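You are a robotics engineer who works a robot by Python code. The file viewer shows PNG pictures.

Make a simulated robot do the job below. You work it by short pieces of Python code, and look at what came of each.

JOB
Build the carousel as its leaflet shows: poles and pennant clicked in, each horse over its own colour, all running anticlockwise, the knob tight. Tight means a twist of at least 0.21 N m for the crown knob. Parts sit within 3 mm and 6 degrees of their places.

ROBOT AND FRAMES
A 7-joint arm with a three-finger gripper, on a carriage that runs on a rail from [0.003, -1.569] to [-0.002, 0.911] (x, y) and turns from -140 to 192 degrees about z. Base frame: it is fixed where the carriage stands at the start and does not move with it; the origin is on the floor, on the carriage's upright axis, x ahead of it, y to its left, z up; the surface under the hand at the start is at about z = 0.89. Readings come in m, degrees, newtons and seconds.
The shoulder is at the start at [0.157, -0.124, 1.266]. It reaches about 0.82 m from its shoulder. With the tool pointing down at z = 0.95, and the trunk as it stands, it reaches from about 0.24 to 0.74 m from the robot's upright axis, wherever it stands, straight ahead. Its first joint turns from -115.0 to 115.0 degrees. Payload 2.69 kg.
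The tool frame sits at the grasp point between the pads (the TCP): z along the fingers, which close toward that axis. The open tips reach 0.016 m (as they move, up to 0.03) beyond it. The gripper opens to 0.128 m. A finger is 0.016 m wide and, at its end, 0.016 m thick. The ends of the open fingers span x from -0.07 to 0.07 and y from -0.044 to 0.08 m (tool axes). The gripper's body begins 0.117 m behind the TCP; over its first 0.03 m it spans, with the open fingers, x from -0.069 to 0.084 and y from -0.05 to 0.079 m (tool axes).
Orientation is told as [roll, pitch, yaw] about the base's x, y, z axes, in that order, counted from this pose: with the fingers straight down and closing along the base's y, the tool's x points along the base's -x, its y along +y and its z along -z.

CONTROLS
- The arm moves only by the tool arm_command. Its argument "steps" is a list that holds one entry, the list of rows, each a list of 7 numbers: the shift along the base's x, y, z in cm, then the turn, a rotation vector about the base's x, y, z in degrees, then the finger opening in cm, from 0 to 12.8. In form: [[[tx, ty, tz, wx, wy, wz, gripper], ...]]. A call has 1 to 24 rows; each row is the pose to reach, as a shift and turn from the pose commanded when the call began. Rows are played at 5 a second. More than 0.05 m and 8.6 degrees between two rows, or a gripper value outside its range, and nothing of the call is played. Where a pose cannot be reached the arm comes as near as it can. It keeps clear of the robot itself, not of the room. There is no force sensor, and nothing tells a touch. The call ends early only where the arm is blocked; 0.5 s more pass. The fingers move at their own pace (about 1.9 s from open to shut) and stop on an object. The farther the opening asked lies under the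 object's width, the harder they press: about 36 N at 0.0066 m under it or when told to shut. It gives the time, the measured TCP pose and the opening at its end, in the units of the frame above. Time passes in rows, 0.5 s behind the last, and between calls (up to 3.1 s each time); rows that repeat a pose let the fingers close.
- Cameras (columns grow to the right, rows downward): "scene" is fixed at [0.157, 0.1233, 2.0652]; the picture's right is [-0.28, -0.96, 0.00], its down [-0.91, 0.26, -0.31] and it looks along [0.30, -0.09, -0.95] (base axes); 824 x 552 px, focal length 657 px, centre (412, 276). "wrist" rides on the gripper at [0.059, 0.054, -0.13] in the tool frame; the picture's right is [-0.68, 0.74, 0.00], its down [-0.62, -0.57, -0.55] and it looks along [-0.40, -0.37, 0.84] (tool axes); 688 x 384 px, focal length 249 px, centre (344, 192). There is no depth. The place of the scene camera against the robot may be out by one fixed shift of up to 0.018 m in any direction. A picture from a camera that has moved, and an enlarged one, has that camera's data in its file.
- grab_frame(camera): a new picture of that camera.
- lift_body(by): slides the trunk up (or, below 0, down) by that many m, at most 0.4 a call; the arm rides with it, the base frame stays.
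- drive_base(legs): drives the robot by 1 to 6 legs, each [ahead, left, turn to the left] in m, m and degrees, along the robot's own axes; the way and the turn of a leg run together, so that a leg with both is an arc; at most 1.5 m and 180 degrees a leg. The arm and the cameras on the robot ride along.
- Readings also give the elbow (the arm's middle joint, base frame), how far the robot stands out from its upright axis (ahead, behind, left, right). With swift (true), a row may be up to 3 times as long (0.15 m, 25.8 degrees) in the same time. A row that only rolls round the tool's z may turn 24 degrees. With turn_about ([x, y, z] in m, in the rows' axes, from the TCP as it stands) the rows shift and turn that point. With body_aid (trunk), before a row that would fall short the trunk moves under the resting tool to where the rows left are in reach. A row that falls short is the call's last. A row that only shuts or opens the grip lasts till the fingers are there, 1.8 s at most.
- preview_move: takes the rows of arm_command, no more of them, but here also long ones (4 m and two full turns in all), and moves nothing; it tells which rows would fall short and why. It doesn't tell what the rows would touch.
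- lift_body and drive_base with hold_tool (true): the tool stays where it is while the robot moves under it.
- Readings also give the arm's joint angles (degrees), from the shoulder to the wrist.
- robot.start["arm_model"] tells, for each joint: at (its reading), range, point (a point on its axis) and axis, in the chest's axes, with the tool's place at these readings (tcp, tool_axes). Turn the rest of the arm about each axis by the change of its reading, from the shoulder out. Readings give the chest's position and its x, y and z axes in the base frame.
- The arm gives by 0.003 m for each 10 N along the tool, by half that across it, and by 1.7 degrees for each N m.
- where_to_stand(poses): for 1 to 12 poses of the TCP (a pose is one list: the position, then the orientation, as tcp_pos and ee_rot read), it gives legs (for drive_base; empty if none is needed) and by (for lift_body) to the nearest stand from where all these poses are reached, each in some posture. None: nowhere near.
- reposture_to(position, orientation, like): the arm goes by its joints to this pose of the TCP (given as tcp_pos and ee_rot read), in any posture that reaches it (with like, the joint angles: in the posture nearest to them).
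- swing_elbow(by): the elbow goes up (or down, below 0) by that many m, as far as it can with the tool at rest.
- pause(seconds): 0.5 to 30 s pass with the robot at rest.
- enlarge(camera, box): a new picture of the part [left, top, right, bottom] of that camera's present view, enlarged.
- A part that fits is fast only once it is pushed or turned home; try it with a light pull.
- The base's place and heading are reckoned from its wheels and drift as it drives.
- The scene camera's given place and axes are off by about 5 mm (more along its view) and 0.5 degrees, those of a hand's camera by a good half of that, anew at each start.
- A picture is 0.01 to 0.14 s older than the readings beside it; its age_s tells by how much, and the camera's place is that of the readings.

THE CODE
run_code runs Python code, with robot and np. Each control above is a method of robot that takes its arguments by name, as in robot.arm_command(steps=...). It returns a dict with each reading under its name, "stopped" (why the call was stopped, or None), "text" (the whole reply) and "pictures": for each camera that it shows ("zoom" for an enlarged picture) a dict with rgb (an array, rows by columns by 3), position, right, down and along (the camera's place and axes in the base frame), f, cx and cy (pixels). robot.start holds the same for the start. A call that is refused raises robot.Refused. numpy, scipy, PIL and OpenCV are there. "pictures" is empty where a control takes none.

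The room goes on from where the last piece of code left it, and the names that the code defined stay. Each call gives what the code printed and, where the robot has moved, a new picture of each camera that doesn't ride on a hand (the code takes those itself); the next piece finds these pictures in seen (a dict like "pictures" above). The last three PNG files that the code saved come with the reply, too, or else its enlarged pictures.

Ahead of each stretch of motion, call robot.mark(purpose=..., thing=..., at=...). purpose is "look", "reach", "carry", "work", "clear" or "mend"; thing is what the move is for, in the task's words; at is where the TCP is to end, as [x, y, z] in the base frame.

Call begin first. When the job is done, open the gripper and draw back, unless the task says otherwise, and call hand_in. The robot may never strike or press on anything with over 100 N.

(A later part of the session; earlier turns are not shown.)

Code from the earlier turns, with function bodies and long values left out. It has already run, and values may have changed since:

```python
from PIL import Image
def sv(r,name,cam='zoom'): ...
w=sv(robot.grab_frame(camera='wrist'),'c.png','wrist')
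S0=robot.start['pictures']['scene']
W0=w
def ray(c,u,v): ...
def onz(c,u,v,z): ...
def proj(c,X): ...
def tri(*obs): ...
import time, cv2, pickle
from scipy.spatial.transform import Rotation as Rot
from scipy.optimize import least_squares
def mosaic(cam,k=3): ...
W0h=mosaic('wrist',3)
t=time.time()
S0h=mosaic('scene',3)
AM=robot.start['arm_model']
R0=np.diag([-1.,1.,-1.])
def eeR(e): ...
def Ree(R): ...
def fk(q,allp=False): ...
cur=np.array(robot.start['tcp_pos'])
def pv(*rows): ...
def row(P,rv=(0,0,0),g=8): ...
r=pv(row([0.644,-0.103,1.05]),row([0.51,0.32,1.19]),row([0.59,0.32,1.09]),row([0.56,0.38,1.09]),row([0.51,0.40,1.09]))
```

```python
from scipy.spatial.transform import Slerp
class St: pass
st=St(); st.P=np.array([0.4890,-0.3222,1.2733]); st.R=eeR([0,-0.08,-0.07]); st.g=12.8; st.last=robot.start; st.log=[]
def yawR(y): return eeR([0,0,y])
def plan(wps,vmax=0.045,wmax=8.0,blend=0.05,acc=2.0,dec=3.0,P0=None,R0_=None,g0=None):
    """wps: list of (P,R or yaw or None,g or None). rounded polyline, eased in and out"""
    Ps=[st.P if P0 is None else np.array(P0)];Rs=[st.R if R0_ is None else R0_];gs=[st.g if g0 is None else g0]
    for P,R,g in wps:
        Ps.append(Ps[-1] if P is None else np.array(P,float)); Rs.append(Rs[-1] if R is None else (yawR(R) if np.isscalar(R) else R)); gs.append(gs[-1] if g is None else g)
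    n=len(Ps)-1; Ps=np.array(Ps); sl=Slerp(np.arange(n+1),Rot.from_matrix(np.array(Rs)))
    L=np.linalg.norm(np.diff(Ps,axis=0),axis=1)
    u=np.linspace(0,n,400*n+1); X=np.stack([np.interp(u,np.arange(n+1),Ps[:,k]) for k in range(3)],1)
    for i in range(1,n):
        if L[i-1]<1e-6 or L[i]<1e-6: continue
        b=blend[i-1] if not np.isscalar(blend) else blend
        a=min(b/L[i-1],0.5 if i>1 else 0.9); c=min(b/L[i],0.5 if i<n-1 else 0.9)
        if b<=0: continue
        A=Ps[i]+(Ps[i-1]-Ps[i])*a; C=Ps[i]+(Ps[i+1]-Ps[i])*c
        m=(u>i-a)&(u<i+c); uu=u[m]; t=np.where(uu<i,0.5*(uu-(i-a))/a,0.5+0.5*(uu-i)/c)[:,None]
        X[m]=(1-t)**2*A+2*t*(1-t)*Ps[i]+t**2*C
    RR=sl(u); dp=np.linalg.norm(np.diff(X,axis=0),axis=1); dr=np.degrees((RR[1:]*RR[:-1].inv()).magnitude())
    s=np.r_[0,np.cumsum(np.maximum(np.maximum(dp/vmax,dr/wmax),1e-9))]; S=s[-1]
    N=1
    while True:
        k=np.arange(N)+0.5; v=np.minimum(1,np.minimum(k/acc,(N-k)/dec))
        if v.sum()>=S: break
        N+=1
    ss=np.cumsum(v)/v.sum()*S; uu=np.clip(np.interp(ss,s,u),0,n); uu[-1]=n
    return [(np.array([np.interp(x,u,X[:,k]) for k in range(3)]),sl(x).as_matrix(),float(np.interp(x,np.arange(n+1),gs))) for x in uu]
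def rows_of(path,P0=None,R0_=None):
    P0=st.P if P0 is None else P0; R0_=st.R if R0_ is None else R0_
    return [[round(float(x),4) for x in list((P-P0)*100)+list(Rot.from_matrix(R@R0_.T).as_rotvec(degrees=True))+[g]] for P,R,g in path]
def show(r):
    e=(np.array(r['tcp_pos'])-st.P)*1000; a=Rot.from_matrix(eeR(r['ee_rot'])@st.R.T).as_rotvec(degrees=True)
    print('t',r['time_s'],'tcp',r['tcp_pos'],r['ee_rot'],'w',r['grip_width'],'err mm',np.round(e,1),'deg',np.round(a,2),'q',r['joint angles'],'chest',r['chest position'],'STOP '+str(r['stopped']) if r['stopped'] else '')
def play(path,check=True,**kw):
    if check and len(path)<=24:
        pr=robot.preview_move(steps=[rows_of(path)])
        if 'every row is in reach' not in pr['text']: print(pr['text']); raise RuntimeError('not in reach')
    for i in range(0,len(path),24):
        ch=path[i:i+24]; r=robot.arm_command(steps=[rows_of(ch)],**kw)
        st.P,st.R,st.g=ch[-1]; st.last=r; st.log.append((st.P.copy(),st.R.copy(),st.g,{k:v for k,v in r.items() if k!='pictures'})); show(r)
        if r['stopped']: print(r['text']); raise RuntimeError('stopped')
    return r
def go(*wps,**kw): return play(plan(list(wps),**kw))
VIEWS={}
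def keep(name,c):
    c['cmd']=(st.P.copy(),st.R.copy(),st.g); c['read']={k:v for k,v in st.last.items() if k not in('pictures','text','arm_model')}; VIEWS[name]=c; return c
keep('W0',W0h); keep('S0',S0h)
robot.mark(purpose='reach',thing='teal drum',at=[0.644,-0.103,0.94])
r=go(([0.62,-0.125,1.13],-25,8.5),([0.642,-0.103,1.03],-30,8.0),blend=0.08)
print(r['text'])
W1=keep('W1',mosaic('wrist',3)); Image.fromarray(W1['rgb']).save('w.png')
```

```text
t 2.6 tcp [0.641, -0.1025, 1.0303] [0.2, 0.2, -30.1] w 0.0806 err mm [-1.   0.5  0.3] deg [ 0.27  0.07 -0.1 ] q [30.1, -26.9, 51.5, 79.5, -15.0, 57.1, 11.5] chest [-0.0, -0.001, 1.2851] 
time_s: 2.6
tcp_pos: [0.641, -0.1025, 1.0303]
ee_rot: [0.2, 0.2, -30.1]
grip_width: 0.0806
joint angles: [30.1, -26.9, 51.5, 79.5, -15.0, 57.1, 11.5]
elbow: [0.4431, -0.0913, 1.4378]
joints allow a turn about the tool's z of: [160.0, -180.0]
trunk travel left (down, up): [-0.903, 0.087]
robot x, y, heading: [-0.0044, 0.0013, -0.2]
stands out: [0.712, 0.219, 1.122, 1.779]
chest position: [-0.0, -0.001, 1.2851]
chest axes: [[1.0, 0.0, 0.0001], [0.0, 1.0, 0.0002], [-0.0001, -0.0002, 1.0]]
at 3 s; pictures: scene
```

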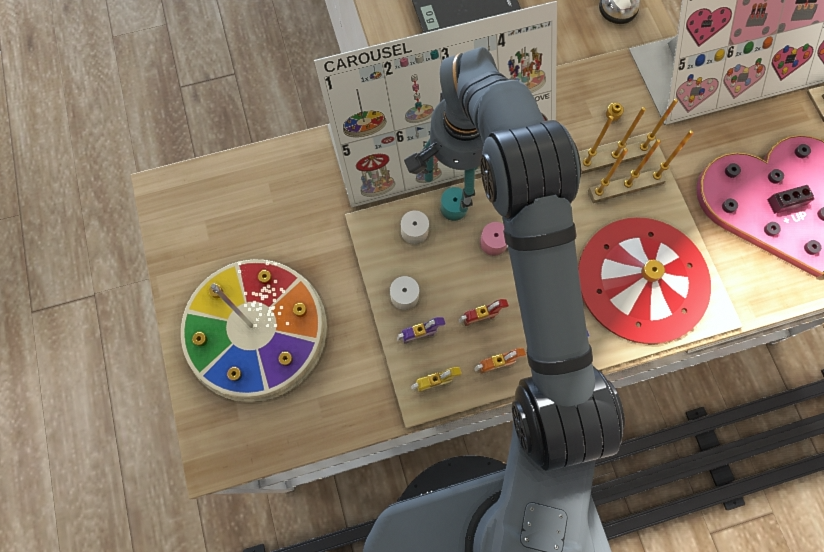

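View /workdir/runs/start0/w.png

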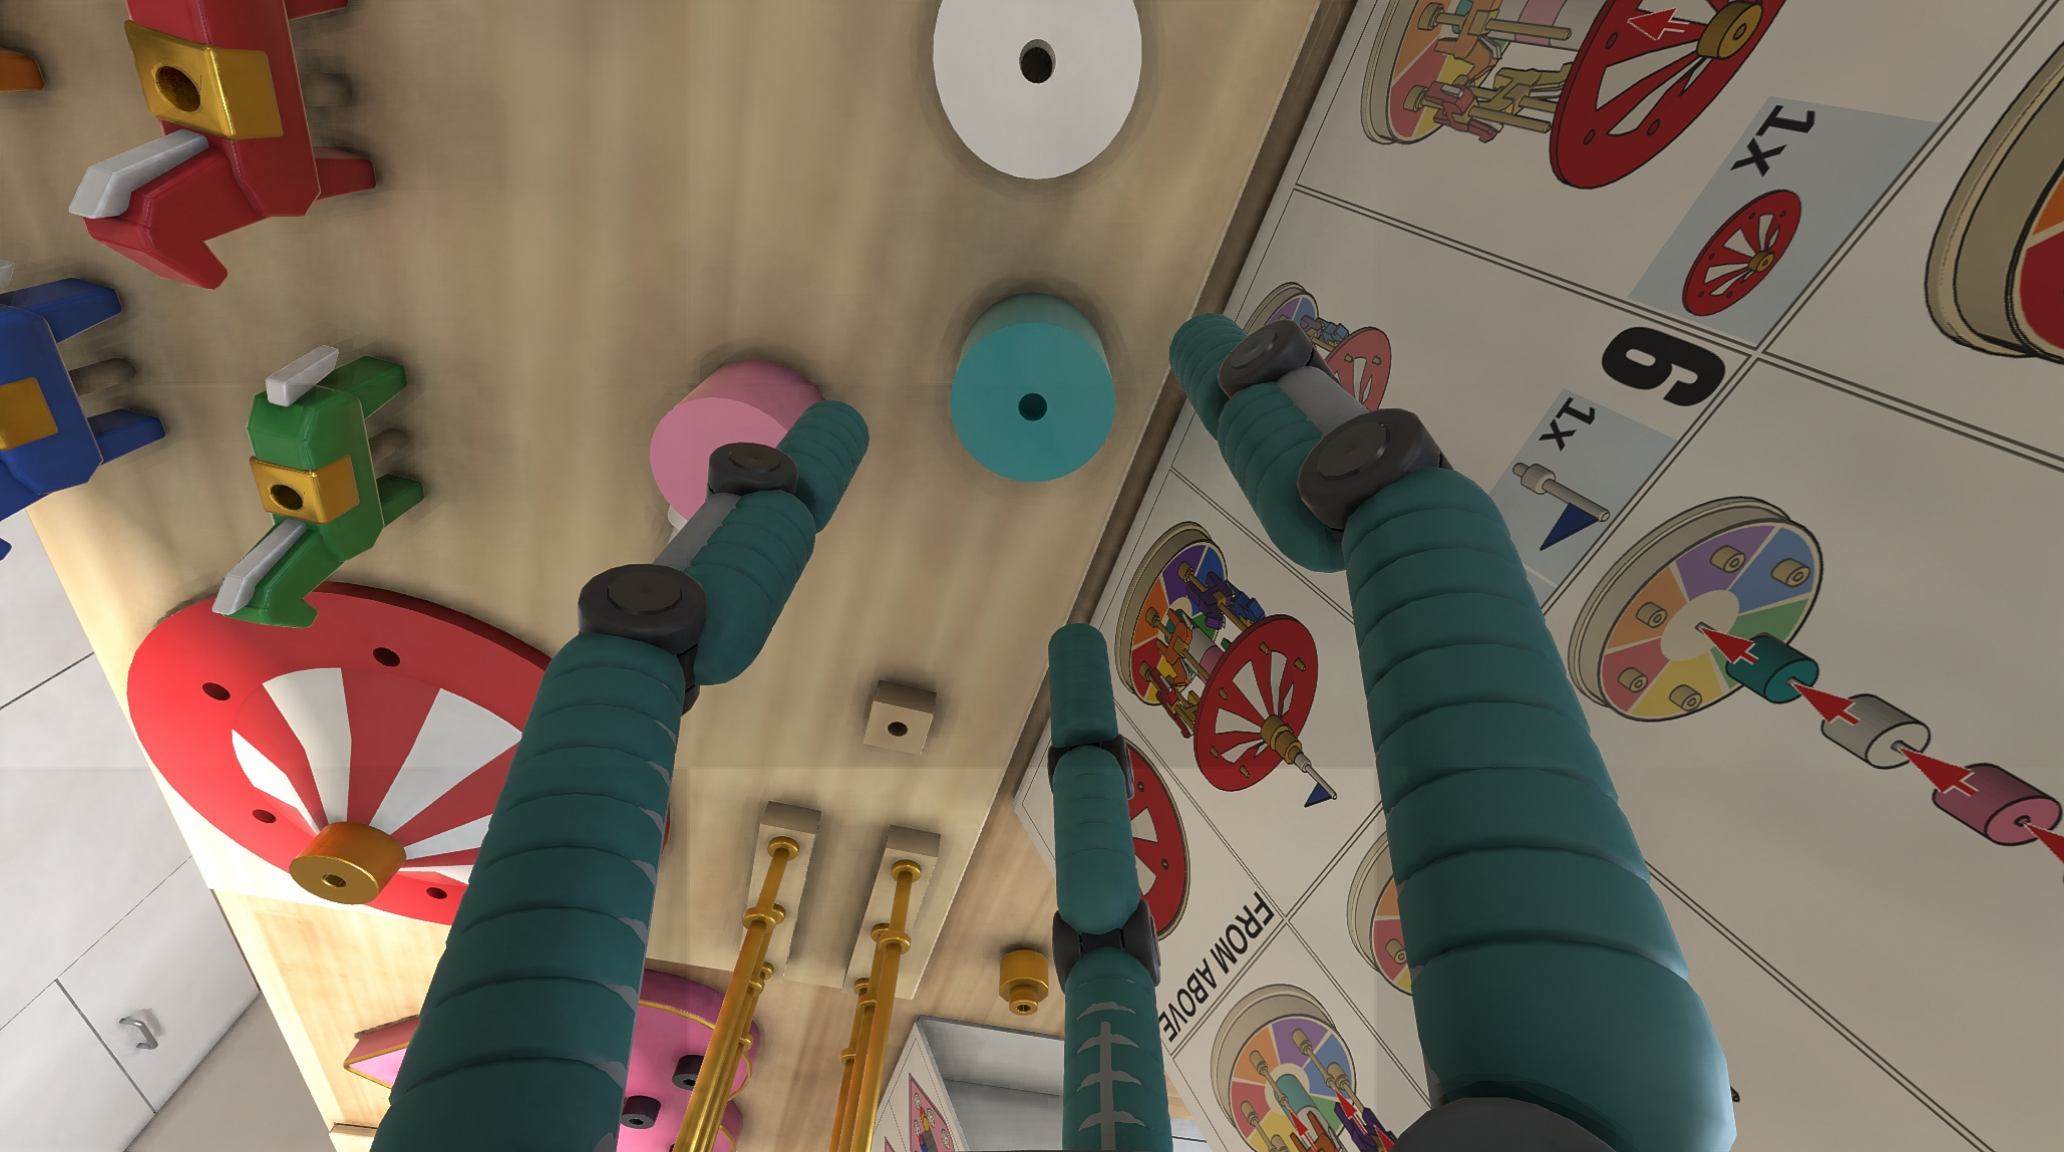

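```python
from scipy.ndimage import map_coordinates, gaussian_filter1d
S1=keep('S1',mosaic('scene',3))
def samp(c,uv):
    im=c.get('_f')
    if im is None: im=c['_f']=cv2.GaussianBlur(c['rgb'].astype(np.float32),(0,0),0.7)
    return np.stack([map_coordinates(im[...,k],[uv[...,1]-0.5,uv[...,0]-0.5],order=1,mode='nearest') for k in range(3)],-1)
def edges(c,uv,nrm,w,thr=4,wts=None):
    t=np.arange(-w-1,w+1.01,0.25); pts=uv[:,None,:]+nrm[:,None,:]*t[None,:,None]
    I=samp(c,pts); G=gaussian_filter1d(I,2.0,axis=1,order=1)*4
    g=np.linalg.norm(G,axis=2) if wts is None else G@np.array(wts,float)
    g[:,:4]=0;g[:,-4:]=0; k=g.argmax(1); ar=np.arange(len(uv)); k=np.clip(k,1,len(t)-2)
    a,b,d=g[ar,k-1],g[ar,k],g[ar,k+1]; off=np.clip(0.5*(a-d)/(a-2*b+d-1e-9),-1,1)
    tt=t[k]+off*0.25; H,W=c['rgb'].shape[:2]; p=uv+nrm*tt[:,None]
    ok=(b>thr)&(k>4)&(k<len(t)-5)&(p[:,0]>2)&(p[:,0]<W-2)&(p[:,1]>2)&(p[:,1]<H-2)
    return p,ok
def onzv(c,uv,z):
    d=c['along']+np.outer((uv[:,0]-c['cx'])/c['f'],c['right'])+np.outer((uv[:,1]-c['cy'])/c['f'],c['down'])
    return c['position']+d*((z-c['position'][2])/d[:,2])[:,None]
rng=np.random.default_rng(0)
def fitcirc(c,X,r,w=4,arc=None,n=72,fixr=False,thr=4,tol=0.6,it=2,wts=None):
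    X=np.array(X,float)
    for _ in range(it):
        th=np.radians(np.linspace(0,360,n,endpoint=False) if arc is None else np.linspace(arc[0],arc[1],n))
        E=np.stack([np.cos(th),np.sin(th),0*th],1); T=np.stack([-np.sin(th),np.cos(th),0*th],1)
        uv=proj(c,X+r*E); tg=proj(c,X+r*E+1e-5*T)-uv; nr=np.stack([tg[:,1],-tg[:,0]],1); nr/=np.linalg.norm(nr,axis=1)[:,None]
        ou=(proj(c,X+(r+1e-5)*E)-uv)/1e-5; sc=(ou*nr).sum(1); nr*=np.sign(sc)[:,None]; sc=abs(sc)
        p,ok=edges(c,uv,nr,w,thr,wts)
        if ok.sum()<8: return None
        Q=onzv(c,p[ok],X[2])[:,:2]; s=sc[ok]; best=None
        for _2 in range(150):
            i=rng.choice(len(Q),3,replace=False); A=np.c_[2*(Q[i]-X[:2]),np.ones(3)]
            try: x=np.linalg.solve(A,((Q[i]-X[:2])**2).sum(1))
            except Exception: continue
            rr=np.sqrt(max(x[2]+x[0]**2+x[1]**2,1e-12))
            if abs(rr-r)*s.mean()>(1.0 if fixr else w+1): continue
            e=abs(np.linalg.norm(Q-X[:2]-x[:2],axis=1)-rr)*s; scv=np.minimum(e,tol).sum()
            if best is None or scv<best[0]: best=(scv,X[:2]+x[:2],rr,e<tol*1.3)
        if best is None: return None
        m=best[3]
        f=lambda x:(np.linalg.norm(Q[m]-x[:2]/1000,axis=1)-(r if fixr else x[2]/1000))*s[m]
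        o=least_squares(f,np.r_[best[1],best[2]]*1000); X[:2]=o.x[:2]/1000
        if not fixr: r=o.x[2]/1000
        w=max(2,w/2)
    return dict(X=X,r=r,uv=proj(c,X),k=r/(c['position'][2]-X[2]),rms=np.sqrt(np.mean(o.fun**2)),n=int(m.sum()),pts=p[ok][m])
def crop(c,uv,half,scale=3,marks=(),lines=()):
    u,v=int(uv[0]),int(uv[1]); im=np.array(Image.fromarray(c['rgb']).crop((u-half,v-half,u+half,v+half)).resize((int(2*half*scale),)*2,Image.BICUBIC))
    for p in marks:
        for q in np.atleast_2d(p): cv2.circle(im,(int(((q[0]-u+half)*scale-0.5)*16),int(((q[1]-v+half)*scale-0.5)*16)),14,(0,255,0),-1,cv2.LINE_AA,4)
    for p in lines:
        cv2.polylines(im,[np.int32(((np.array(p)-[u-half,v-half])*scale-0.5)*16)],False,(0,255,255),1,cv2.LINE_AA,4)
    return im
def sheet(ims,name,cols=4):
    h=max(i.shape[0] for i in ims);w_=max(i.shape[1] for i in ims);rows=(len(ims)+cols-1)//cols
    o=np.zeros((h*rows,w_*min(cols,len(ims)),3),np.uint8)
    for k,i in enumerate(ims): o[k//cols*h:k//cols*h+i.shape[0],k%cols*w_:k%cols*w_+i.shape[1]]=i
    Image.fromarray(o).save(name)
K=2472/2341
seeds={'teal':(0.925,0.0255,{'S0':(1293*K,567*K),'W0':(1502,183),'W1':(1032,406)}),
'whiteA':(0.925,0.0255,{'S0':(1178*K,634*K),'W0':(1647,11),'W1':(1037,61)}),
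'pink':(0.925,0.0255,{'S0':(1409*K,667*K),'W0':(1339,119)}),
'whiteB':(0.925,0.0255,{'S0':(1149*K,824*K)}),
'block':(0.905,0.0043,{'S0':(1542*K,531*K),'W0':(1221,365),'W1':(897,728)}),
'hub':(0.93,0.0043,{'S0':(1859*K,764*K),'W0':(825,243),'W1':(333,880)}),
'knob':(0.915,0.0043,{'S0':(1753*K,302*K),'W0':(1108,640),'W1':(1024,1006)}),
'hgreen':(0.935,0.0045,{'S0':(1547*K,833*K),'W1':(286,495)}),
'hred':(0.935,0.0045,{'S0':(1372*K,884*K),'W1':(178,88)}),
'rh0':(0.895,0.0045,{'S0':(1703*K,828*K),'W0':(945,111),'W1':(386,657)}),
'rh1':(0.895,0.0045,{'S0':(1723*K,701*K),'W0':(986,274)}),
'rh2':(0.895,0.0045,{'S0':(1849*K,665*K),'W0':(892,370)}),
'rh3':(0.895,0.0045,{'S1':(691.5*3,265.5*3),'W0':(757,330),'W1':(436,893)}),
'rh4':(0.895,0.0045,{'S1':(685*3,310*3),'W0':(695,181),'W1':(264,816)}),
'rh5':(0.895,0.0045,{'S1':(638.5*3,324*3),'W0':(786,55),'W1':(216,691)})}
OBS=[];ims=[]
for n,(z,r,d) in seeds.items():
    for vn,uv in d.items():
        c=VIEWS[vn]; f=fitcirc(c,onz(c,*uv,z),r,w=8 if r>0.02 else 3)
        if f is None: print(n,vn,'fail');continue
        print(n,vn,f['X'],round(f['r']*1000,2),round(f['rms'],2),f['n'],f['uv']-uv)
        OBS.append((n,vn,f['uv'],f['k'] if r>0.02 else None,0.3 if r>0.02 else 0.5))
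        h=int(np.ptp(f['pts'],axis=0).max()*0.7)+6; ims.append(crop(c,f['uv'],h,70/h,[f['pts'][::3]]))
sheet(ims,'a.png',8)
```

```text
teal S0 [ 0.6403 -0.1015  0.925 ] 26.32 0.15 66 [0.1855 0.2033]
teal W0 [ 0.6461 -0.1007  0.925 ] 26.54 0.12 52 [0.9372 0.6355]
teal W1 [ 0.6427 -0.1079  0.925 ] 26.84 0.15 70 [0.8069 1.1957]
whiteA S0 [ 0.6146 -0.0143  0.925 ] 26.42 0.15 69 [0.7826 0.8687]
whiteA W0 [ 0.6199 -0.0128  0.925 ] 26.56 0.17 39 [ 0.5532 -0.0706]
whiteA W1 [ 0.6161 -0.019   0.925 ] 26.84 0.18 46 [0.4838 0.7429]
pink S0 [ 0.5502 -0.1537  0.925 ] 26.4 0.12 67 [0.9113 0.6214]
pink W0 [ 0.5554 -0.1535  0.925 ] 26.57 0.16 68 [0.5645 0.9598]
whiteB S0 [0.4943 0.0399 0.925 ] 26.41 0.15 68 [0.6817 0.0036]
block S0 [ 0.627  -0.2773  0.905 ] 4.47 0.1 72 [0.3518 0.7034]
block W0 [ 0.6331 -0.2798  0.905 ] 4.53 0.09 72 [0.8516 1.3657]
block W1 [ 0.6316 -0.2834  0.905 ] 4.58 0.07 72 [0.6755 1.0888]
hub S0 [ 0.4045 -0.4092  0.93  ] 4.85 0.15 72 [0.9717 0.9537]
hub W0 [ 0.4051 -0.409   0.93  ] 4.99 0.26 69 [0.7075 1.7452]
hub W1 [ 0.3842 -0.4433  0.93  ] 5.14 0.2 54 [1.2709 0.8539]
knob S0 [ 0.7498 -0.4783  0.915 ] 4.18 0.13 72 [1.2139 0.9481]
knob W0 [ 0.7569 -0.4813  0.915 ] 4.13 0.15 72 [0.8128 1.1804]
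knob W1 [ 0.7557 -0.4865  0.915 ] 3.95 0.19 72 [-0.1771  2.0231]
hgreen S0 [ 0.4156 -0.1994  0.935 ] 4.63 0.18 72 [0.6005 0.5291]
hgreen W1 [ 0.4132 -0.2085  0.935 ] 4.7 0.17 71 [0.8894 2.3166]
hred S0 [ 0.415  -0.0826  0.935 ] 4.63 0.19 72 [ 0.0899 -0.1505]
hred W1 [ 0.4123 -0.0891  0.935 ] 4.75 0.21 68 [0.1424 1.3297]
rh0 S0 [ 0.4001 -0.3099  0.895 ] 5.39 0.09 72 [-0.0269  0.0373]
rh0 W0 [ 0.4052 -0.312   0.895 ] 5.46 0.09 72 [0.8124 0.559 ]
rh0 W1 [ 0.4021 -0.3181  0.895 ] 5.49 0.09 72 [0.536  0.1464]
rh1 S0 [ 0.4793 -0.355   0.895 ] 5.4 0.07 72 [0.1563 0.4203]
rh1 W0 [ 0.4849 -0.3574  0.895 ] 5.49 0.08 72 [0.626  0.7695]
rh2 S0 [ 0.4798 -0.4461  0.895 ] 5.37 0.08 72 [0.2308 0.698 ]
rh2 W0 [ 0.4855 -0.4491  0.895 ] 5.43 0.08 72 [0.5677 0.5541]
rh3 S1 [ 0.401 -0.492  0.895] 5.36 0.14 72 [-5.5087 -0.3969]
rh3 W0 [ 0.4064 -0.4954  0.895 ] 5.47 0.11 72 [0.8083 1.0985]
rh3 W1 [ 0.4033 -0.5025  0.895 ] 5.44 0.09 72 [0.7402 0.1442]
rh4 S1 [ 0.3218 -0.4468  0.895 ] 5.44 0.17 70 [-1.9176  2.4968]
rh4 W0 [ 0.3276 -0.4487  0.895 ] 4.05 0.18 38 [ 1.5108 -0.3369]
rh4 W1 [ 0.3237 -0.4565  0.895 ] 5.45 0.1 72 [0.2451 0.3129]
rh5 S1 [ 0.3213 -0.3558  0.895 ] 5.42 0.09 72 [-0.0806  1.1611]
rh5 W0 [ 0.3261 -0.3584  0.895 ] 5.51 0.1 72 [0.0406 0.292 ]
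rh5 W1 [ 0.3231 -0.3644  0.895 ] 5.48 0.08 72 [0.327  0.6184]
at 3 s; pictures: a.png
```

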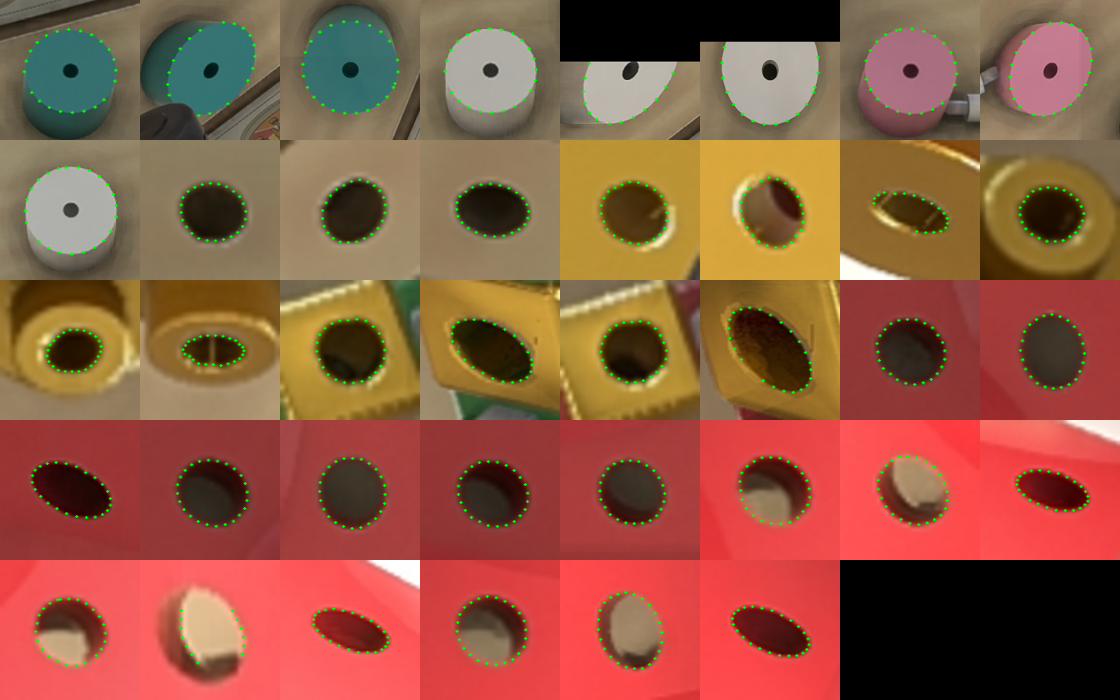

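```python
OBS=[o for o in OBS if not(o[0]=='rh4' and o[1]=='W0')]
def camR(c):
    M=np.stack([c['right'],c['down'],c['along']],1); U,_,Vt=np.linalg.svd(M); return U@Vt
def nominal_mount():
    ts=[];rs=[]
    for n,c in VIEWS.items():
        if n[0]=='W':
            Rt=eeR(c['read']['ee_rot']); ts.append(Rt.T@(c['position']-np.array(c['read']['tcp_pos']))); rs.append(Rt.T@camR(c))
    return np.mean(ts,0),Rot.from_matrix(np.array(rs)).mean().as_matrix()
MT,MR=nominal_mount(); print(MT,MR)
def tool_of(c):
    Rt=camR(c)@MR.T; return c['position']-Rt@MT,Rt
def rv(x): return Rot.from_rotvec(np.radians(x)).as_matrix()
def mkcam(c,p,R):
    d={k:c[k] for k in('rgb','f','cx','cy') if k in c}; d.update(position=p,right=R[:,0],down=R[:,1],along=R[:,2]); 
    if '_f' in c: d['_f']=c['_f']
    return d
CAL={'m':np.zeros(6),'s':np.zeros(6),'v':{}}
def ccam(n,cal=None,dv=None):
    cal=cal or CAL; c=VIEWS[n]
    if n[0]=='S': return mkcam(c,c['position']+cal['s'][:3]/1000,rv(cal['s'][3:])@camR(c))
    P,Rt=c.get('_tool') or c.setdefault('_tool',tool_of(c))
    d=cal['v'].get(n,np.zeros(6)) if dv is None else dv
    P=P+d[:3]/1000; Rt=rv(d[3:])@Rt
    o=mkcam(c,P+Rt@(MT+cal['m'][:3]/1000),Rt@rv(cal['m'][3:])@MR); o['tool']=(P,Rt); return o
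PTS={}; RAD={}
def rkey(n): return 'drum' if n in('teal','whiteA','whiteB','pink') else n
TOBS=[]  # (view, uv, k, radius key, sigma): centre of a circle held on the tool axis
def ba(extra=None,verbose=True,vs=(0.4,0.1)):
    names=sorted({o[0] for o in OBS if len({p[1] if p[1][0]=='W' else 'S' for p in OBS if p[0]==o[0]})>1 or o[3] is not None})
    ob=[o for o in OBS if o[0] in names]; wv=sorted({o[1] for o in ob if o[1][0]=='W'}); rk=sorted({rkey(o[0]) for o in ob if o[3] is not None})
    for n in names:
        if n not in PTS:
            oo=[(ccam(o[1]),*o[2]) for o in ob if o[0]==n]; PTS[n]=tri(*oo)[0] if len(oo)>1 else onz(*oo[0],0.925)
    for k in rk: RAD.setdefault(k,0.026)
    x0=np.r_[CAL['m'],CAL['s'],np.concatenate([CAL['v'].get(v,np.zeros(6)) for v in wv]),np.concatenate([PTS[n]*1000 for n in names]),[RAD[k]*1000 for k in rk]]
    def un(x):
        cal={'m':x[:6],'s':x[6:12],'v':{v:x[12+6*i:18+6*i] for i,v in enumerate(wv)}}; o=12+6*len(wv)
        return cal,{n:x[o+3*i:o+3*i+3]/1000 for i,n in enumerate(names)},{k:x[o+3*len(names)+i]/1000 for i,k in enumerate(rk)}
    def f(x):
        cal,P,Rr=un(x); cams={v:ccam(v,cal) for v in {o[1] for o in ob}}; res=[]
        for n,v,uv,k,sg in ob:
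            c=cams[v]; res+=list((proj(c,P[n])-uv)/sg)
            if k is not None:
                h=c['position'][2]-P[n][2]; res.append((Rr[rkey(n)]-k*h)*c['f']/h/0.15)
        res+=list(cal['m']/[3,3,3,.3,.3,.3])+list(cal['s']/[12,12,12,.5,.5,.5])
        for v in wv: res+=list(cal['v'][v]/np.array(VIEWS[v].get('sig',[vs[0]]*3+[vs[1]]*3)))
        if extra: res+=list(extra(cal,P,Rr))
        return np.array(res)
    o=least_squares(f,x0,loss='soft_l1',f_scale=2.0); cal,P,Rr=un(o.x); CAL['m']=cal['m'];CAL['s']=cal['s'];CAL['v'].update(cal['v']); PTS.update(P); RAD.update(Rr)
    sd=np.sqrt(np.diag(np.linalg.pinv(o.jac.T@o.jac))); cs,Ps,_=un(sd)
    print('chi2',(o.fun**2).sum(),len(o.fun)-len(x0)); print('mount',CAL['m'],'+-',cs['m']); print('scene',CAL['s'],'+-',cs['s']); print({k:round(v*1000,2) for k,v in RAD.items()})
    if verbose:
        for v in wv: print(v,CAL['v'][v])
        for n in names: print(n,P[n],np.round(Ps[n]*1000,1),[(o_[1],np.round(proj(ccam(o_[1]),P[n])-o_[2],1).tolist()) for o_ in ob if o_[0]==n])
def ex(cal,P,Rr):
    z=np.array([P[n][2] for n in('teal','whiteA','whiteB','pink')]); r=list((z-z.mean())/1e-4)
    z=np.array([P['rh%d'%i][2] for i in range(6)]); r+=list((z-z.mean())/1e-4)
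    r+=list((P['hub'][:2]-np.mean([P['rh%d'%i][:2] for i in range(6)],0))/2e-4)
    return r
ba(ex)
```

```text
[ 0.0601  0.0551 -0.1295] [[-0.6758 -0.6156 -0.4053]
 [ 0.737  -0.565  -0.3708]
 [-0.0008 -0.5493  0.8356]]
chi2 6.7105926179097 49
mount [ 4.1141  0.6065 -0.0254  0.0396  0.1562  0.0804] +- [2.2812 2.1385 2.9145 0.1041 0.1263 0.2054]
scene [ 1.2418  0.456  -0.7536 -0.175   0.0553  0.0367] +- [4.4831 3.8523 3.7335 0.135  0.1469 0.2065]
{'drum': np.float64(26.23)}
W0 [-0.0511 -0.1052 -0.14   -0.0073 -0.0197  0.0207]
W1 [ 0.0497  0.1047  0.1409  0.0152  0.0238 -0.0267]
block [ 0.6272 -0.2799  0.9055] [1.9 1.9 3.2] [('S0', [-0.0, 0.0]), ('W0', [-0.0, -0.0]), ('W1', [0.0, 0.0])]
hgreen [ 0.4145 -0.2003  0.9416] [2.3 2.4 3.1] [('S0', [0.0, -0.0]), ('W1', [-0.0, -0.0])]
hred [ 0.4137 -0.0842  0.9416] [2.4 2.5 3.1] [('S0', [0.0, -0.0]), ('W1', [0.0, -0.0])]
hub [ 0.4005 -0.4026  0.951 ] [2.2 2.3 3.2] [('S0', [0.3, 0.0]), ('W0', [-0.2, -0.2]), ('W1', [0.2, 0.1])]
knob [ 0.7501 -0.4808  0.9159] [1.8 1.6 3.3] [('S0', [0.0, 0.1]), ('W0', [-0.1, -0.1]), ('W1', [0.1, 0.1])]
pink [ 0.5485 -0.155   0.9306] [2.1 2.1 3.1] [('S0', [-0.1, 0.0]), ('W0', [-0.1, 0.0])]
rh0 [ 0.3999 -0.3117  0.8983] [2.2 2.3 3.2] [('S0', [-0.1, 0.0]), ('W0', [-0.0, 0.1]), ('W1', [-0.0, -0.1])]
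rh1 [ 0.479  -0.3567  0.8983] [2.1 2.1 3.3] [('S0', [-0.1, -0.1]), ('W0', [-0.0, -0.0])]
rh2 [ 0.4795 -0.4477  0.8983] [2.1 2.1 3.3] [('S0', [0.0, -0.0]), ('W0', [0.1, -0.0])]
rh3 [ 0.401  -0.4937  0.8984] [2.2 2.3 3.3] [('S1', [0.1, 0.1]), ('W0', [0.1, -0.0]), ('W1', [0.1, -0.0])]
rh4 [ 0.3219 -0.4486  0.8983] [2.3 2.5 3.3] [('S1', [-0.0, -0.1]), ('W1', [-0.0, -0.0])]
rh5 [ 0.3214 -0.3576  0.8983] [2.3 2.5 3.2] [('S1', [-0.0, -0.0]), ('W0', [0.2, 0.2]), ('W1', [-0.2, -0.0])]
teal [ 0.6381 -0.1031  0.9306] [2.1 2.  3.1] [('S0', [0.1, -0.1]), ('W0', [0.0, 0.0]), ('W1', [-0.0, -0.1])]
whiteA [ 0.6123 -0.0163  0.9306] [2.3 2.2 3.1] [('S0', [-0.0, 0.0]), ('W0', [0.0, -0.1]), ('W1', [0.0, 0.0])]
whiteB [0.4926 0.0375 0.9306] [2.5 2.5 3.1] [('S0', [-0.0, 0.0])]
at 3 s; pictures: none, as the robot has not moved
```

```python
def zoom(cam,uv,half,name=None):
    """enlarge around uv (native px)"""
    W,H=(688,384) if cam=='wrist' else (824,552)
    hx=half*W/H; l=min(max(uv[0]-hx,0),W-2*hx); t=min(max(uv[1]-half,0),H-2*half)
    z=robot.enlarge(camera=cam,box=[int(l),int(t),int(l+2*hx),int(t+2*half)])['pictures']['zoom']; z=dict(z)
    if name: keep(name,z)
    return z
c=ccam('S1')
so={'red':(751,785),'orange':(850,879),'purple':(810,1018),'blue':(664,1061),'green':(565,962)}
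SO={}
for n,uv in so.items():
    f=fitcirc(c,onz(c,uv[0]*K,uv[1]*K,0.925),0.004,w=3); SO[n]=f['X']; print(n,f['X'],f['r'],f['rms'],f['n'])
cen=(SO['red']+SO['blue'])/2; print(cen,(SO['orange']+SO['green'])/2,np.linalg.norm(SO['red']-SO['blue'])/2)
for z in (0.905,0.91,0.915,0.92): print(z,onz(c,714*K,926*K,z))
for z in (1.08,1.1,1.12,1.14): print(z,onz(c,607*K,814*K,z))
z=zoom('scene',(232,305),46); 
c=ccam('W1'); P,Rt=c['tool']; ims=[]
for a in (90,210,330):
    e=np.array([np.cos(np.radians(a)),np.sin(np.radians(a)),0]); ls=[]
    for zz in (0.01,0.02,0.03):
        th=np.linspace(0,2*np.pi,40); ls.append(proj(c,P+(e*0.0483+np.stack([0.008*np.cos(th),0.008*np.sin(th),0*th+zz],1))@Rt.T))
    ims.append(crop(c,ls[1].mean(0),100,2,lines=ls))
sheet(ims,'a.png',3); Image.fromarray(z['rgb']).save('b.png')
```

```text
red [0.5905 0.2759 0.925 ] 0.004312176716532453 0.1297149661506113 72
orange [0.5121 0.2287 0.925 ] 0.004320195373051289 0.1218570809951391 72
purple [0.432  0.2729 0.925 ] 0.004301154403177234 0.11514484860360394 72
blue [0.4301 0.3644 0.925 ] 0.004272634048858484 0.10501183538369249 72
green [0.5085 0.4117 0.925 ] 0.004280802014821167 0.12578797143513934 72
[0.5103 0.3202 0.925 ] [0.5103 0.3202 0.925 ] 0.09160129118553359
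0.905 [0.5113 0.3212 0.905 ]
0.91 [0.5098 0.3204 0.91  ]
0.915 [0.5083 0.3195 0.915 ]
0.92 [0.5068 0.3187 0.92  ]
1.08 [0.5366 0.3352 1.08  ]
1.1 [0.5289 0.3309 1.1   ]
1.12 [0.5213 0.3266 1.12  ]
1.14 [0.5136 0.3223 1.14  ]
at 3 s; pictures: a.png, b.png
```

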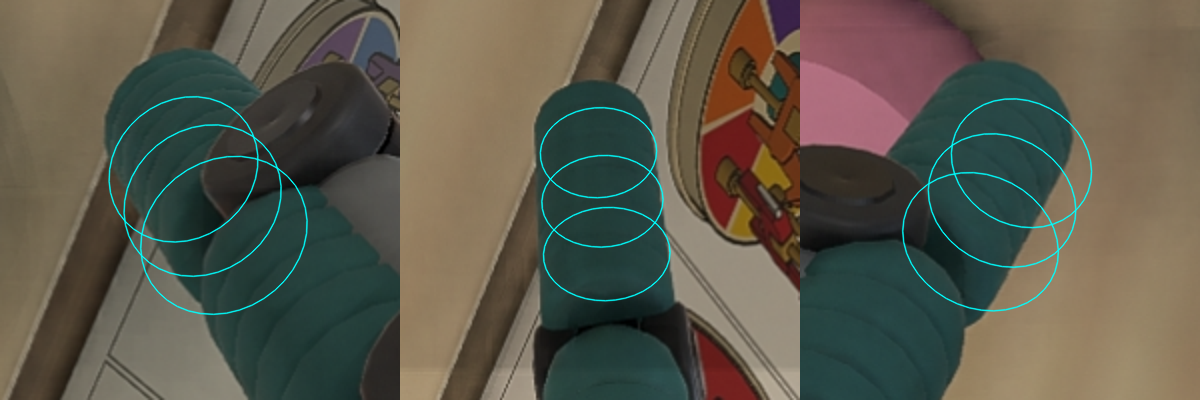

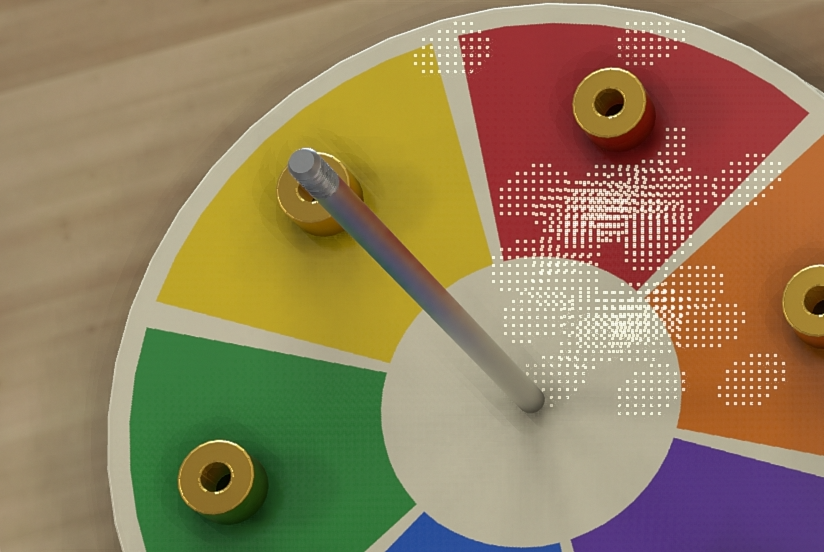

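```python
T=PTS['teal']
robot.mark(purpose='reach',thing='teal drum',at=[T[0],T[1],0.942])
p=plan([([T[0],T[1],0.985],-30,7.6),([T[0],T[1],0.942],-30,7.2)],vmax=0.03,blend=0.02)
p.append((p[-1][0],p[-1][1],4.8))
r=play(p)
W2=keep('W2',mosaic('wrist',3)); Image.fromarray(W2['rgb']).save('w.png')
```

```text
t 9.3 tcp [0.6395, -0.1026, 0.9415] [0.0, 0.1, -30.2] w 0.0529 err mm [ 1.4  0.5 -0.5] deg [ 0.05  0.09 -0.2 ] q [32.2, -29.8, 63.4, 77.7, -11.8, 45.2, 16.0] chest [-0.0012, 0.0001, 1.2851]
at 9 s; pictures: scene
```

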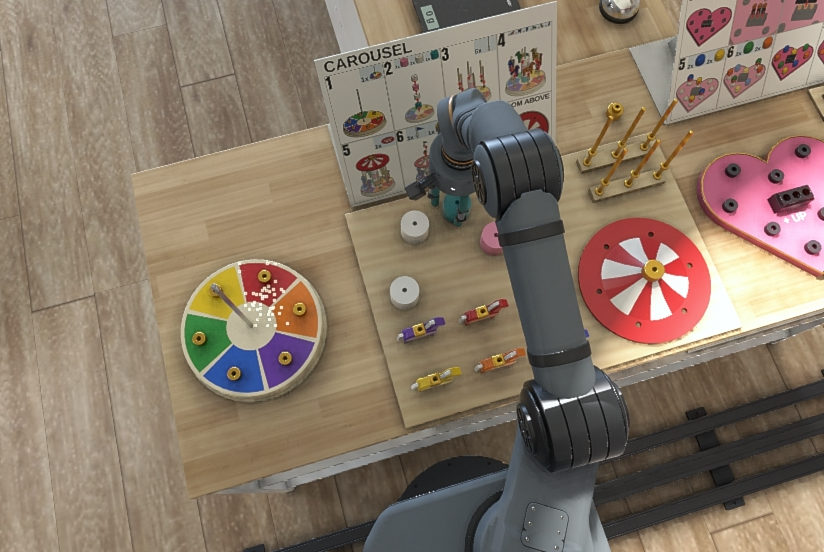

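View /workdir/runs/start0/w.png

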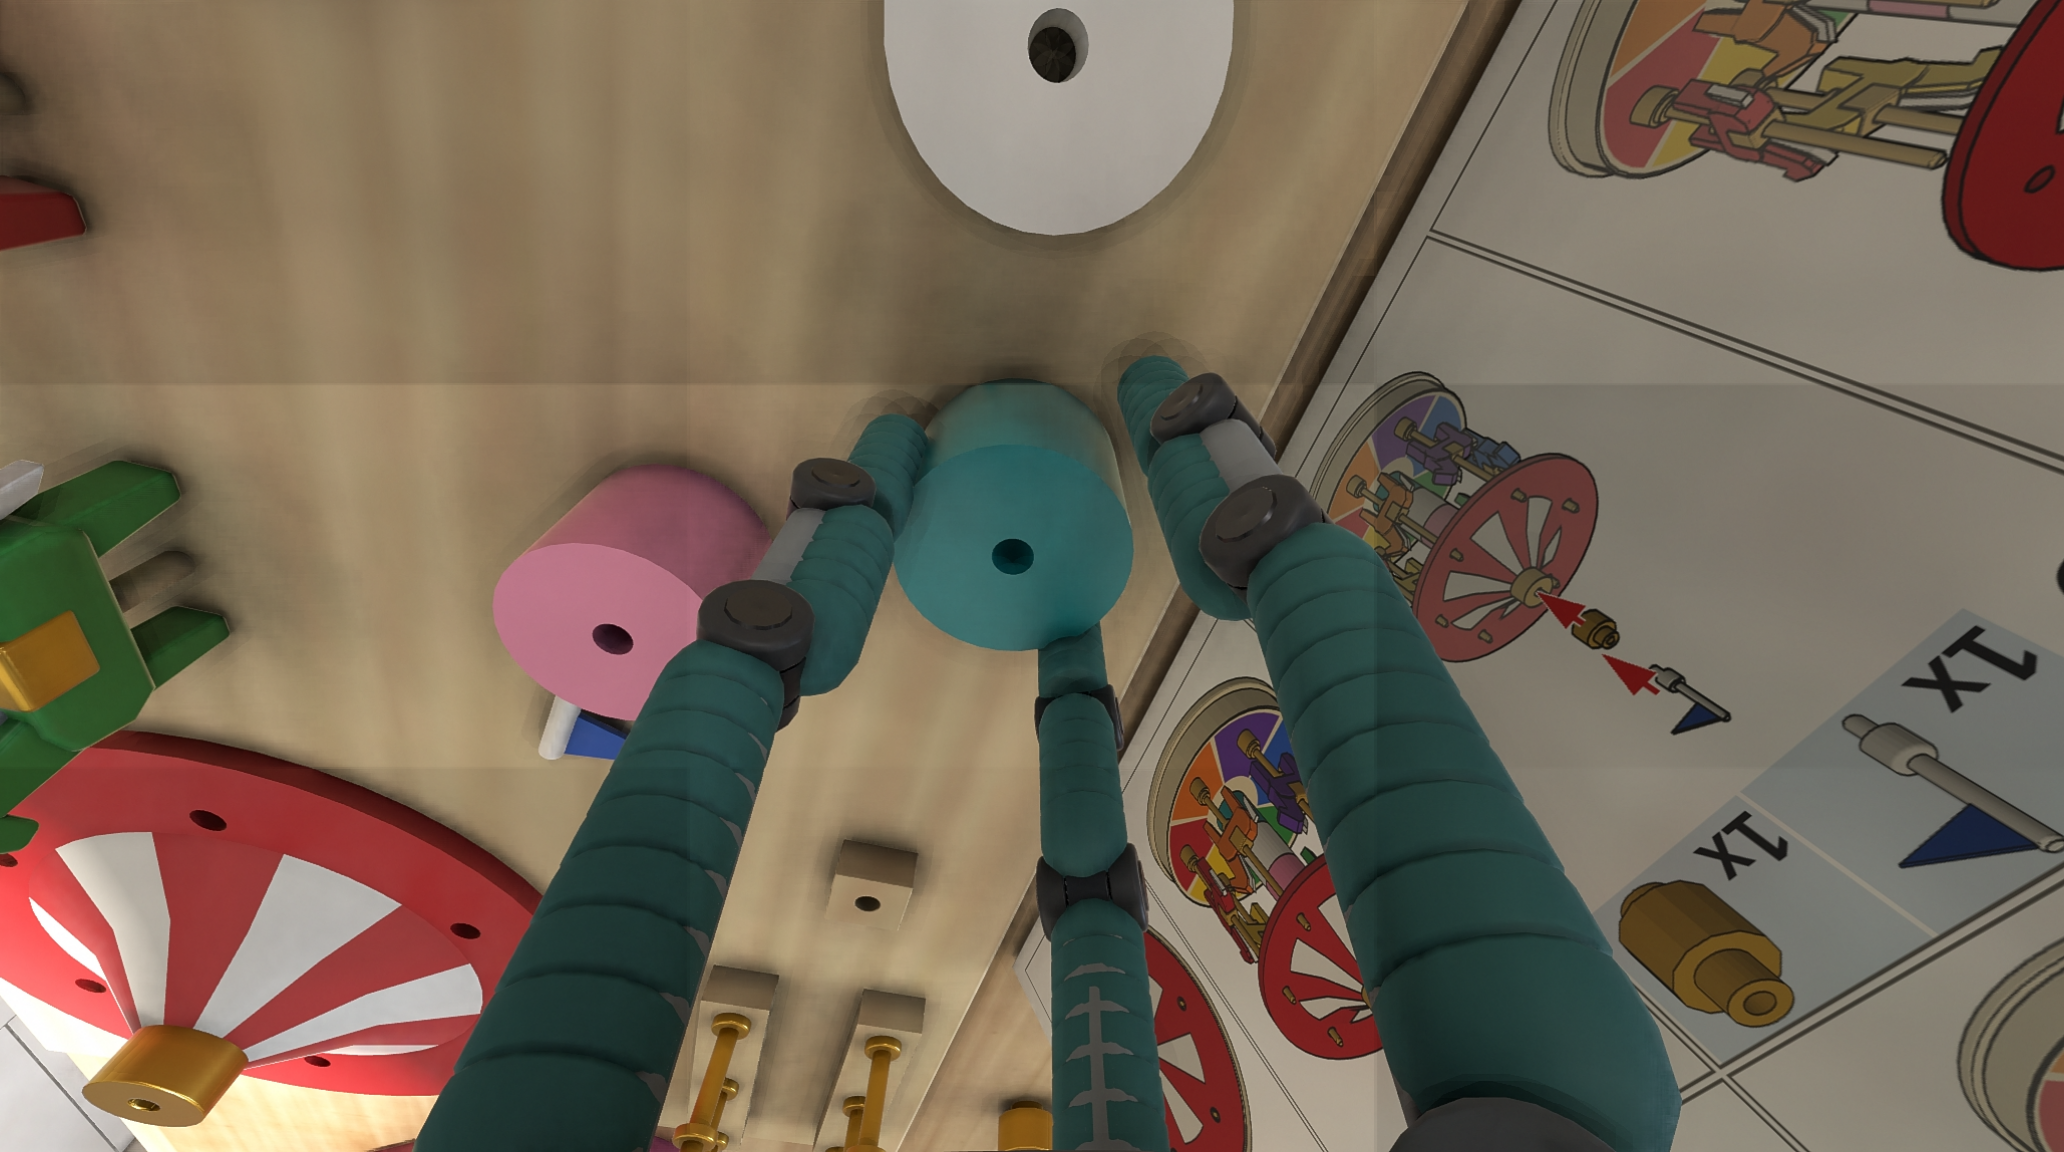

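```python
def addobs(vn,items,show_=True):
    c=ccam(vn); ims=[]
    for n,r,w_,*a in items:
        f=fitcirc(c,PTS[n],r,w=w_,arc=a[0] if a else None)
        if f is None: print(n,'fail'); continue
        print(n,vn,f['X'],round(f['r']*1000,2),round(f['rms'],2),f['n'],'d',np.round((f['X']-PTS[n])*1000,2))
        OBS.append((n,vn,f['uv'],f['k'] if r>0.02 else None,0.3 if r>0.02 else 0.5))
        h=int(np.ptp(f['pts'],axis=0).max()*0.7)+6; ims.append(crop(c,f['uv'],h,70/h,[f['pts'][::3]]))
    return ims
ims=addobs('W2',[('whiteA',0.0262,14),('pink',0.0262,12),('block',0.0045,8),('hub',0.005,8),('rh0',0.0054,8),('rh1',0.0054,8),('rh3',0.0054,8),('rh5',0.0054,8)])
sheet(ims,'a.png',8)
ba(ex)
c=ccam('W2'); f=fitcirc(c,onz(c,1012,556,PTS['teal'][2]),0.0262,w=8); P,Rt=c['tool']; print(f['X'],f['r'],f['n'],f['rms'],'in tool',Rt.T@(f['X']-P))
zw=zoom('wrist',(340,165),60); zs=zoom('scene',(455,200),35)
Image.fromarray(zw['rgb']).save('b.png');Image.fromarray(zs['rgb']).save('c.png')
```

```text
whiteA W2 [ 0.6132 -0.0154  0.9306] 26.84 0.24 40 d [0.9  0.88 0.  ]
pink W2 [ 0.5477 -0.1574  0.9306] 26.83 0.2 47 d [-0.79 -2.42  0.  ]
block W2 [ 0.628  -0.284   0.9055] 4.67 0.08 72 d [ 0.83 -4.07  0.  ]
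hub W2 [ 0.4002 -0.4     0.951 ] 8.4 0.35 29 d [-0.28  2.54  0.  ]
rh0 W2 [ 0.3965 -0.3161  0.8983] 5.57 0.09 72 d [-3.35 -4.39  0.  ]
rh1 W2 [ 0.4769 -0.362   0.8983] 5.54 0.08 72 d [-2.05 -5.36  0.  ]
rh3 W2 [ 0.3974 -0.5016  0.8984] 5.51 0.15 72 d [-3.54 -7.86  0.  ]
rh5 W2 [ 0.317  -0.3443  0.8983] 14.08 0.24 13 d [-4.39 13.36  0.  ]
chi2 4966.437013499752 67
mount [ 0.0614 -0.4802 -0.3215  0.0539  0.0865  0.0459] +- [1.8748 2.0944 2.927  0.0802 0.1072 0.2019]
scene [ 5.9862 -1.9385 -6.4415 -0.2416 -0.0561  0.0096] +- [3.9165 3.8281 3.6145 0.1282 0.134  0.2025]
{'drum': np.float64(26.01)}
W0 [ 0.0217  0.0101 -0.1479 -0.0057 -0.0278 -0.0232]
W1 [ 0.3109  0.3984  1.6129  0.0374  0.0321 -0.0608]
W2 [-0.3464 -0.4095 -0.7963 -0.0171  0.0001  0.0833]
block [ 0.6307 -0.2809  0.9094] [1.6 1.7 3.1] [('S0', [-0.2, 0.0]), ('W0', [-0.0, 0.0]), ('W1', [0.2, 0.4]), ('W2', [-0.2, -0.2])]
hgreen [ 0.4194 -0.2018  0.945 ] [2.  2.2 3.1] [('S0', [0.1, -0.1]), ('W1', [-0.0, -0.1])]
hred [ 0.4187 -0.0865  0.9449] [2.1 2.3 3.1] [('S0', [0.1, -0.1]), ('W1', [0.0, -0.1])]
hub [ 0.4054 -0.403   0.9526] [1.9 2.2 3.1] [('S0', [-0.2, 0.8]), ('W0', [0.2, -0.4]), ('W1', [3.1, -2.8]), ('W2', [-0.4, 5.5])]
knob [ 0.7528 -0.4807  0.9196] [1.6 1.6 3.2] [('S0', [-0.1, 0.2]), ('W0', [-0.2, -0.1]), ('W1', [0.3, 0.2])]
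pink [ 0.5525 -0.1569  0.9344] [1.8 1.9 3.1] [('S0', [0.0, -0.2]), ('W0', [-0.1, 0.3]), ('W2', [-0.1, -0.2])]
rh0 [ 0.405  -0.3125  0.9022] [1.9 2.2 3.1] [('S0', [0.1, -0.3]), ('W0', [0.0, 0.5]), ('W1', [-0.1, 0.4]), ('W2', [-0.3, -0.7])]
rh1 [ 0.4835 -0.3573  0.9022] [1.8 2.  3.1] [('S0', [0.2, -0.2]), ('W0', [-0.2, 0.3]), ('W2', [-0.1, -0.6])]
rh2 [ 0.484  -0.4476  0.9022] [1.8 2.  3.1] [('S0', [0.1, 0.0]), ('W0', [0.0, 0.0])]
rh3 [ 0.4061 -0.4933  0.9022] [1.9 2.2 3.1] [('S1', [0.3, -0.2]), ('W0', [0.1, 0.3]), ('W1', [0.1, 0.4]), ('W2', [-0.3, -1.0])]
rh4 [ 0.3276 -0.4483  0.9022] [2.  2.4 3.1] [('S1', [-0.0, -0.3]), ('W1', [-0.3, 0.2])]
rh5 [ 0.3266 -0.3576  0.9022] [2.  2.4 3.1] [('S1', [-0.2, 0.5]), ('W0', [0.1, -0.8]), ('W1', [-1.8, -0.4]), ('W2', [18.0, 29.2])]
teal [ 0.6414 -0.1052  0.9344] [1.8 1.8 3.1] [('S0', [-0.1, 0.0]), ('W0', [0.0, -0.1]), ('W1', [0.0, 0.1])]
whiteA [ 0.6157 -0.0191  0.9344] [2.  2.  3.1] [('S0', [-0.0, 0.1]), ('W0', [-0.0, -0.1]), ('W1', [-0.0, -0.1]), ('W2', [0.0, 0.1])]
whiteB [0.4969 0.0344 0.9344] [2.3 2.3 3.1] [('S0', [0.0, 0.0])]
[ 0.6349 -0.1075  0.9344] 0.026014857668423187 59 0.19799577750139208 in tool [ 0.0004 -0.0062  0.0074]
at 9 s; pictures: a.png, b.png, c.png
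```

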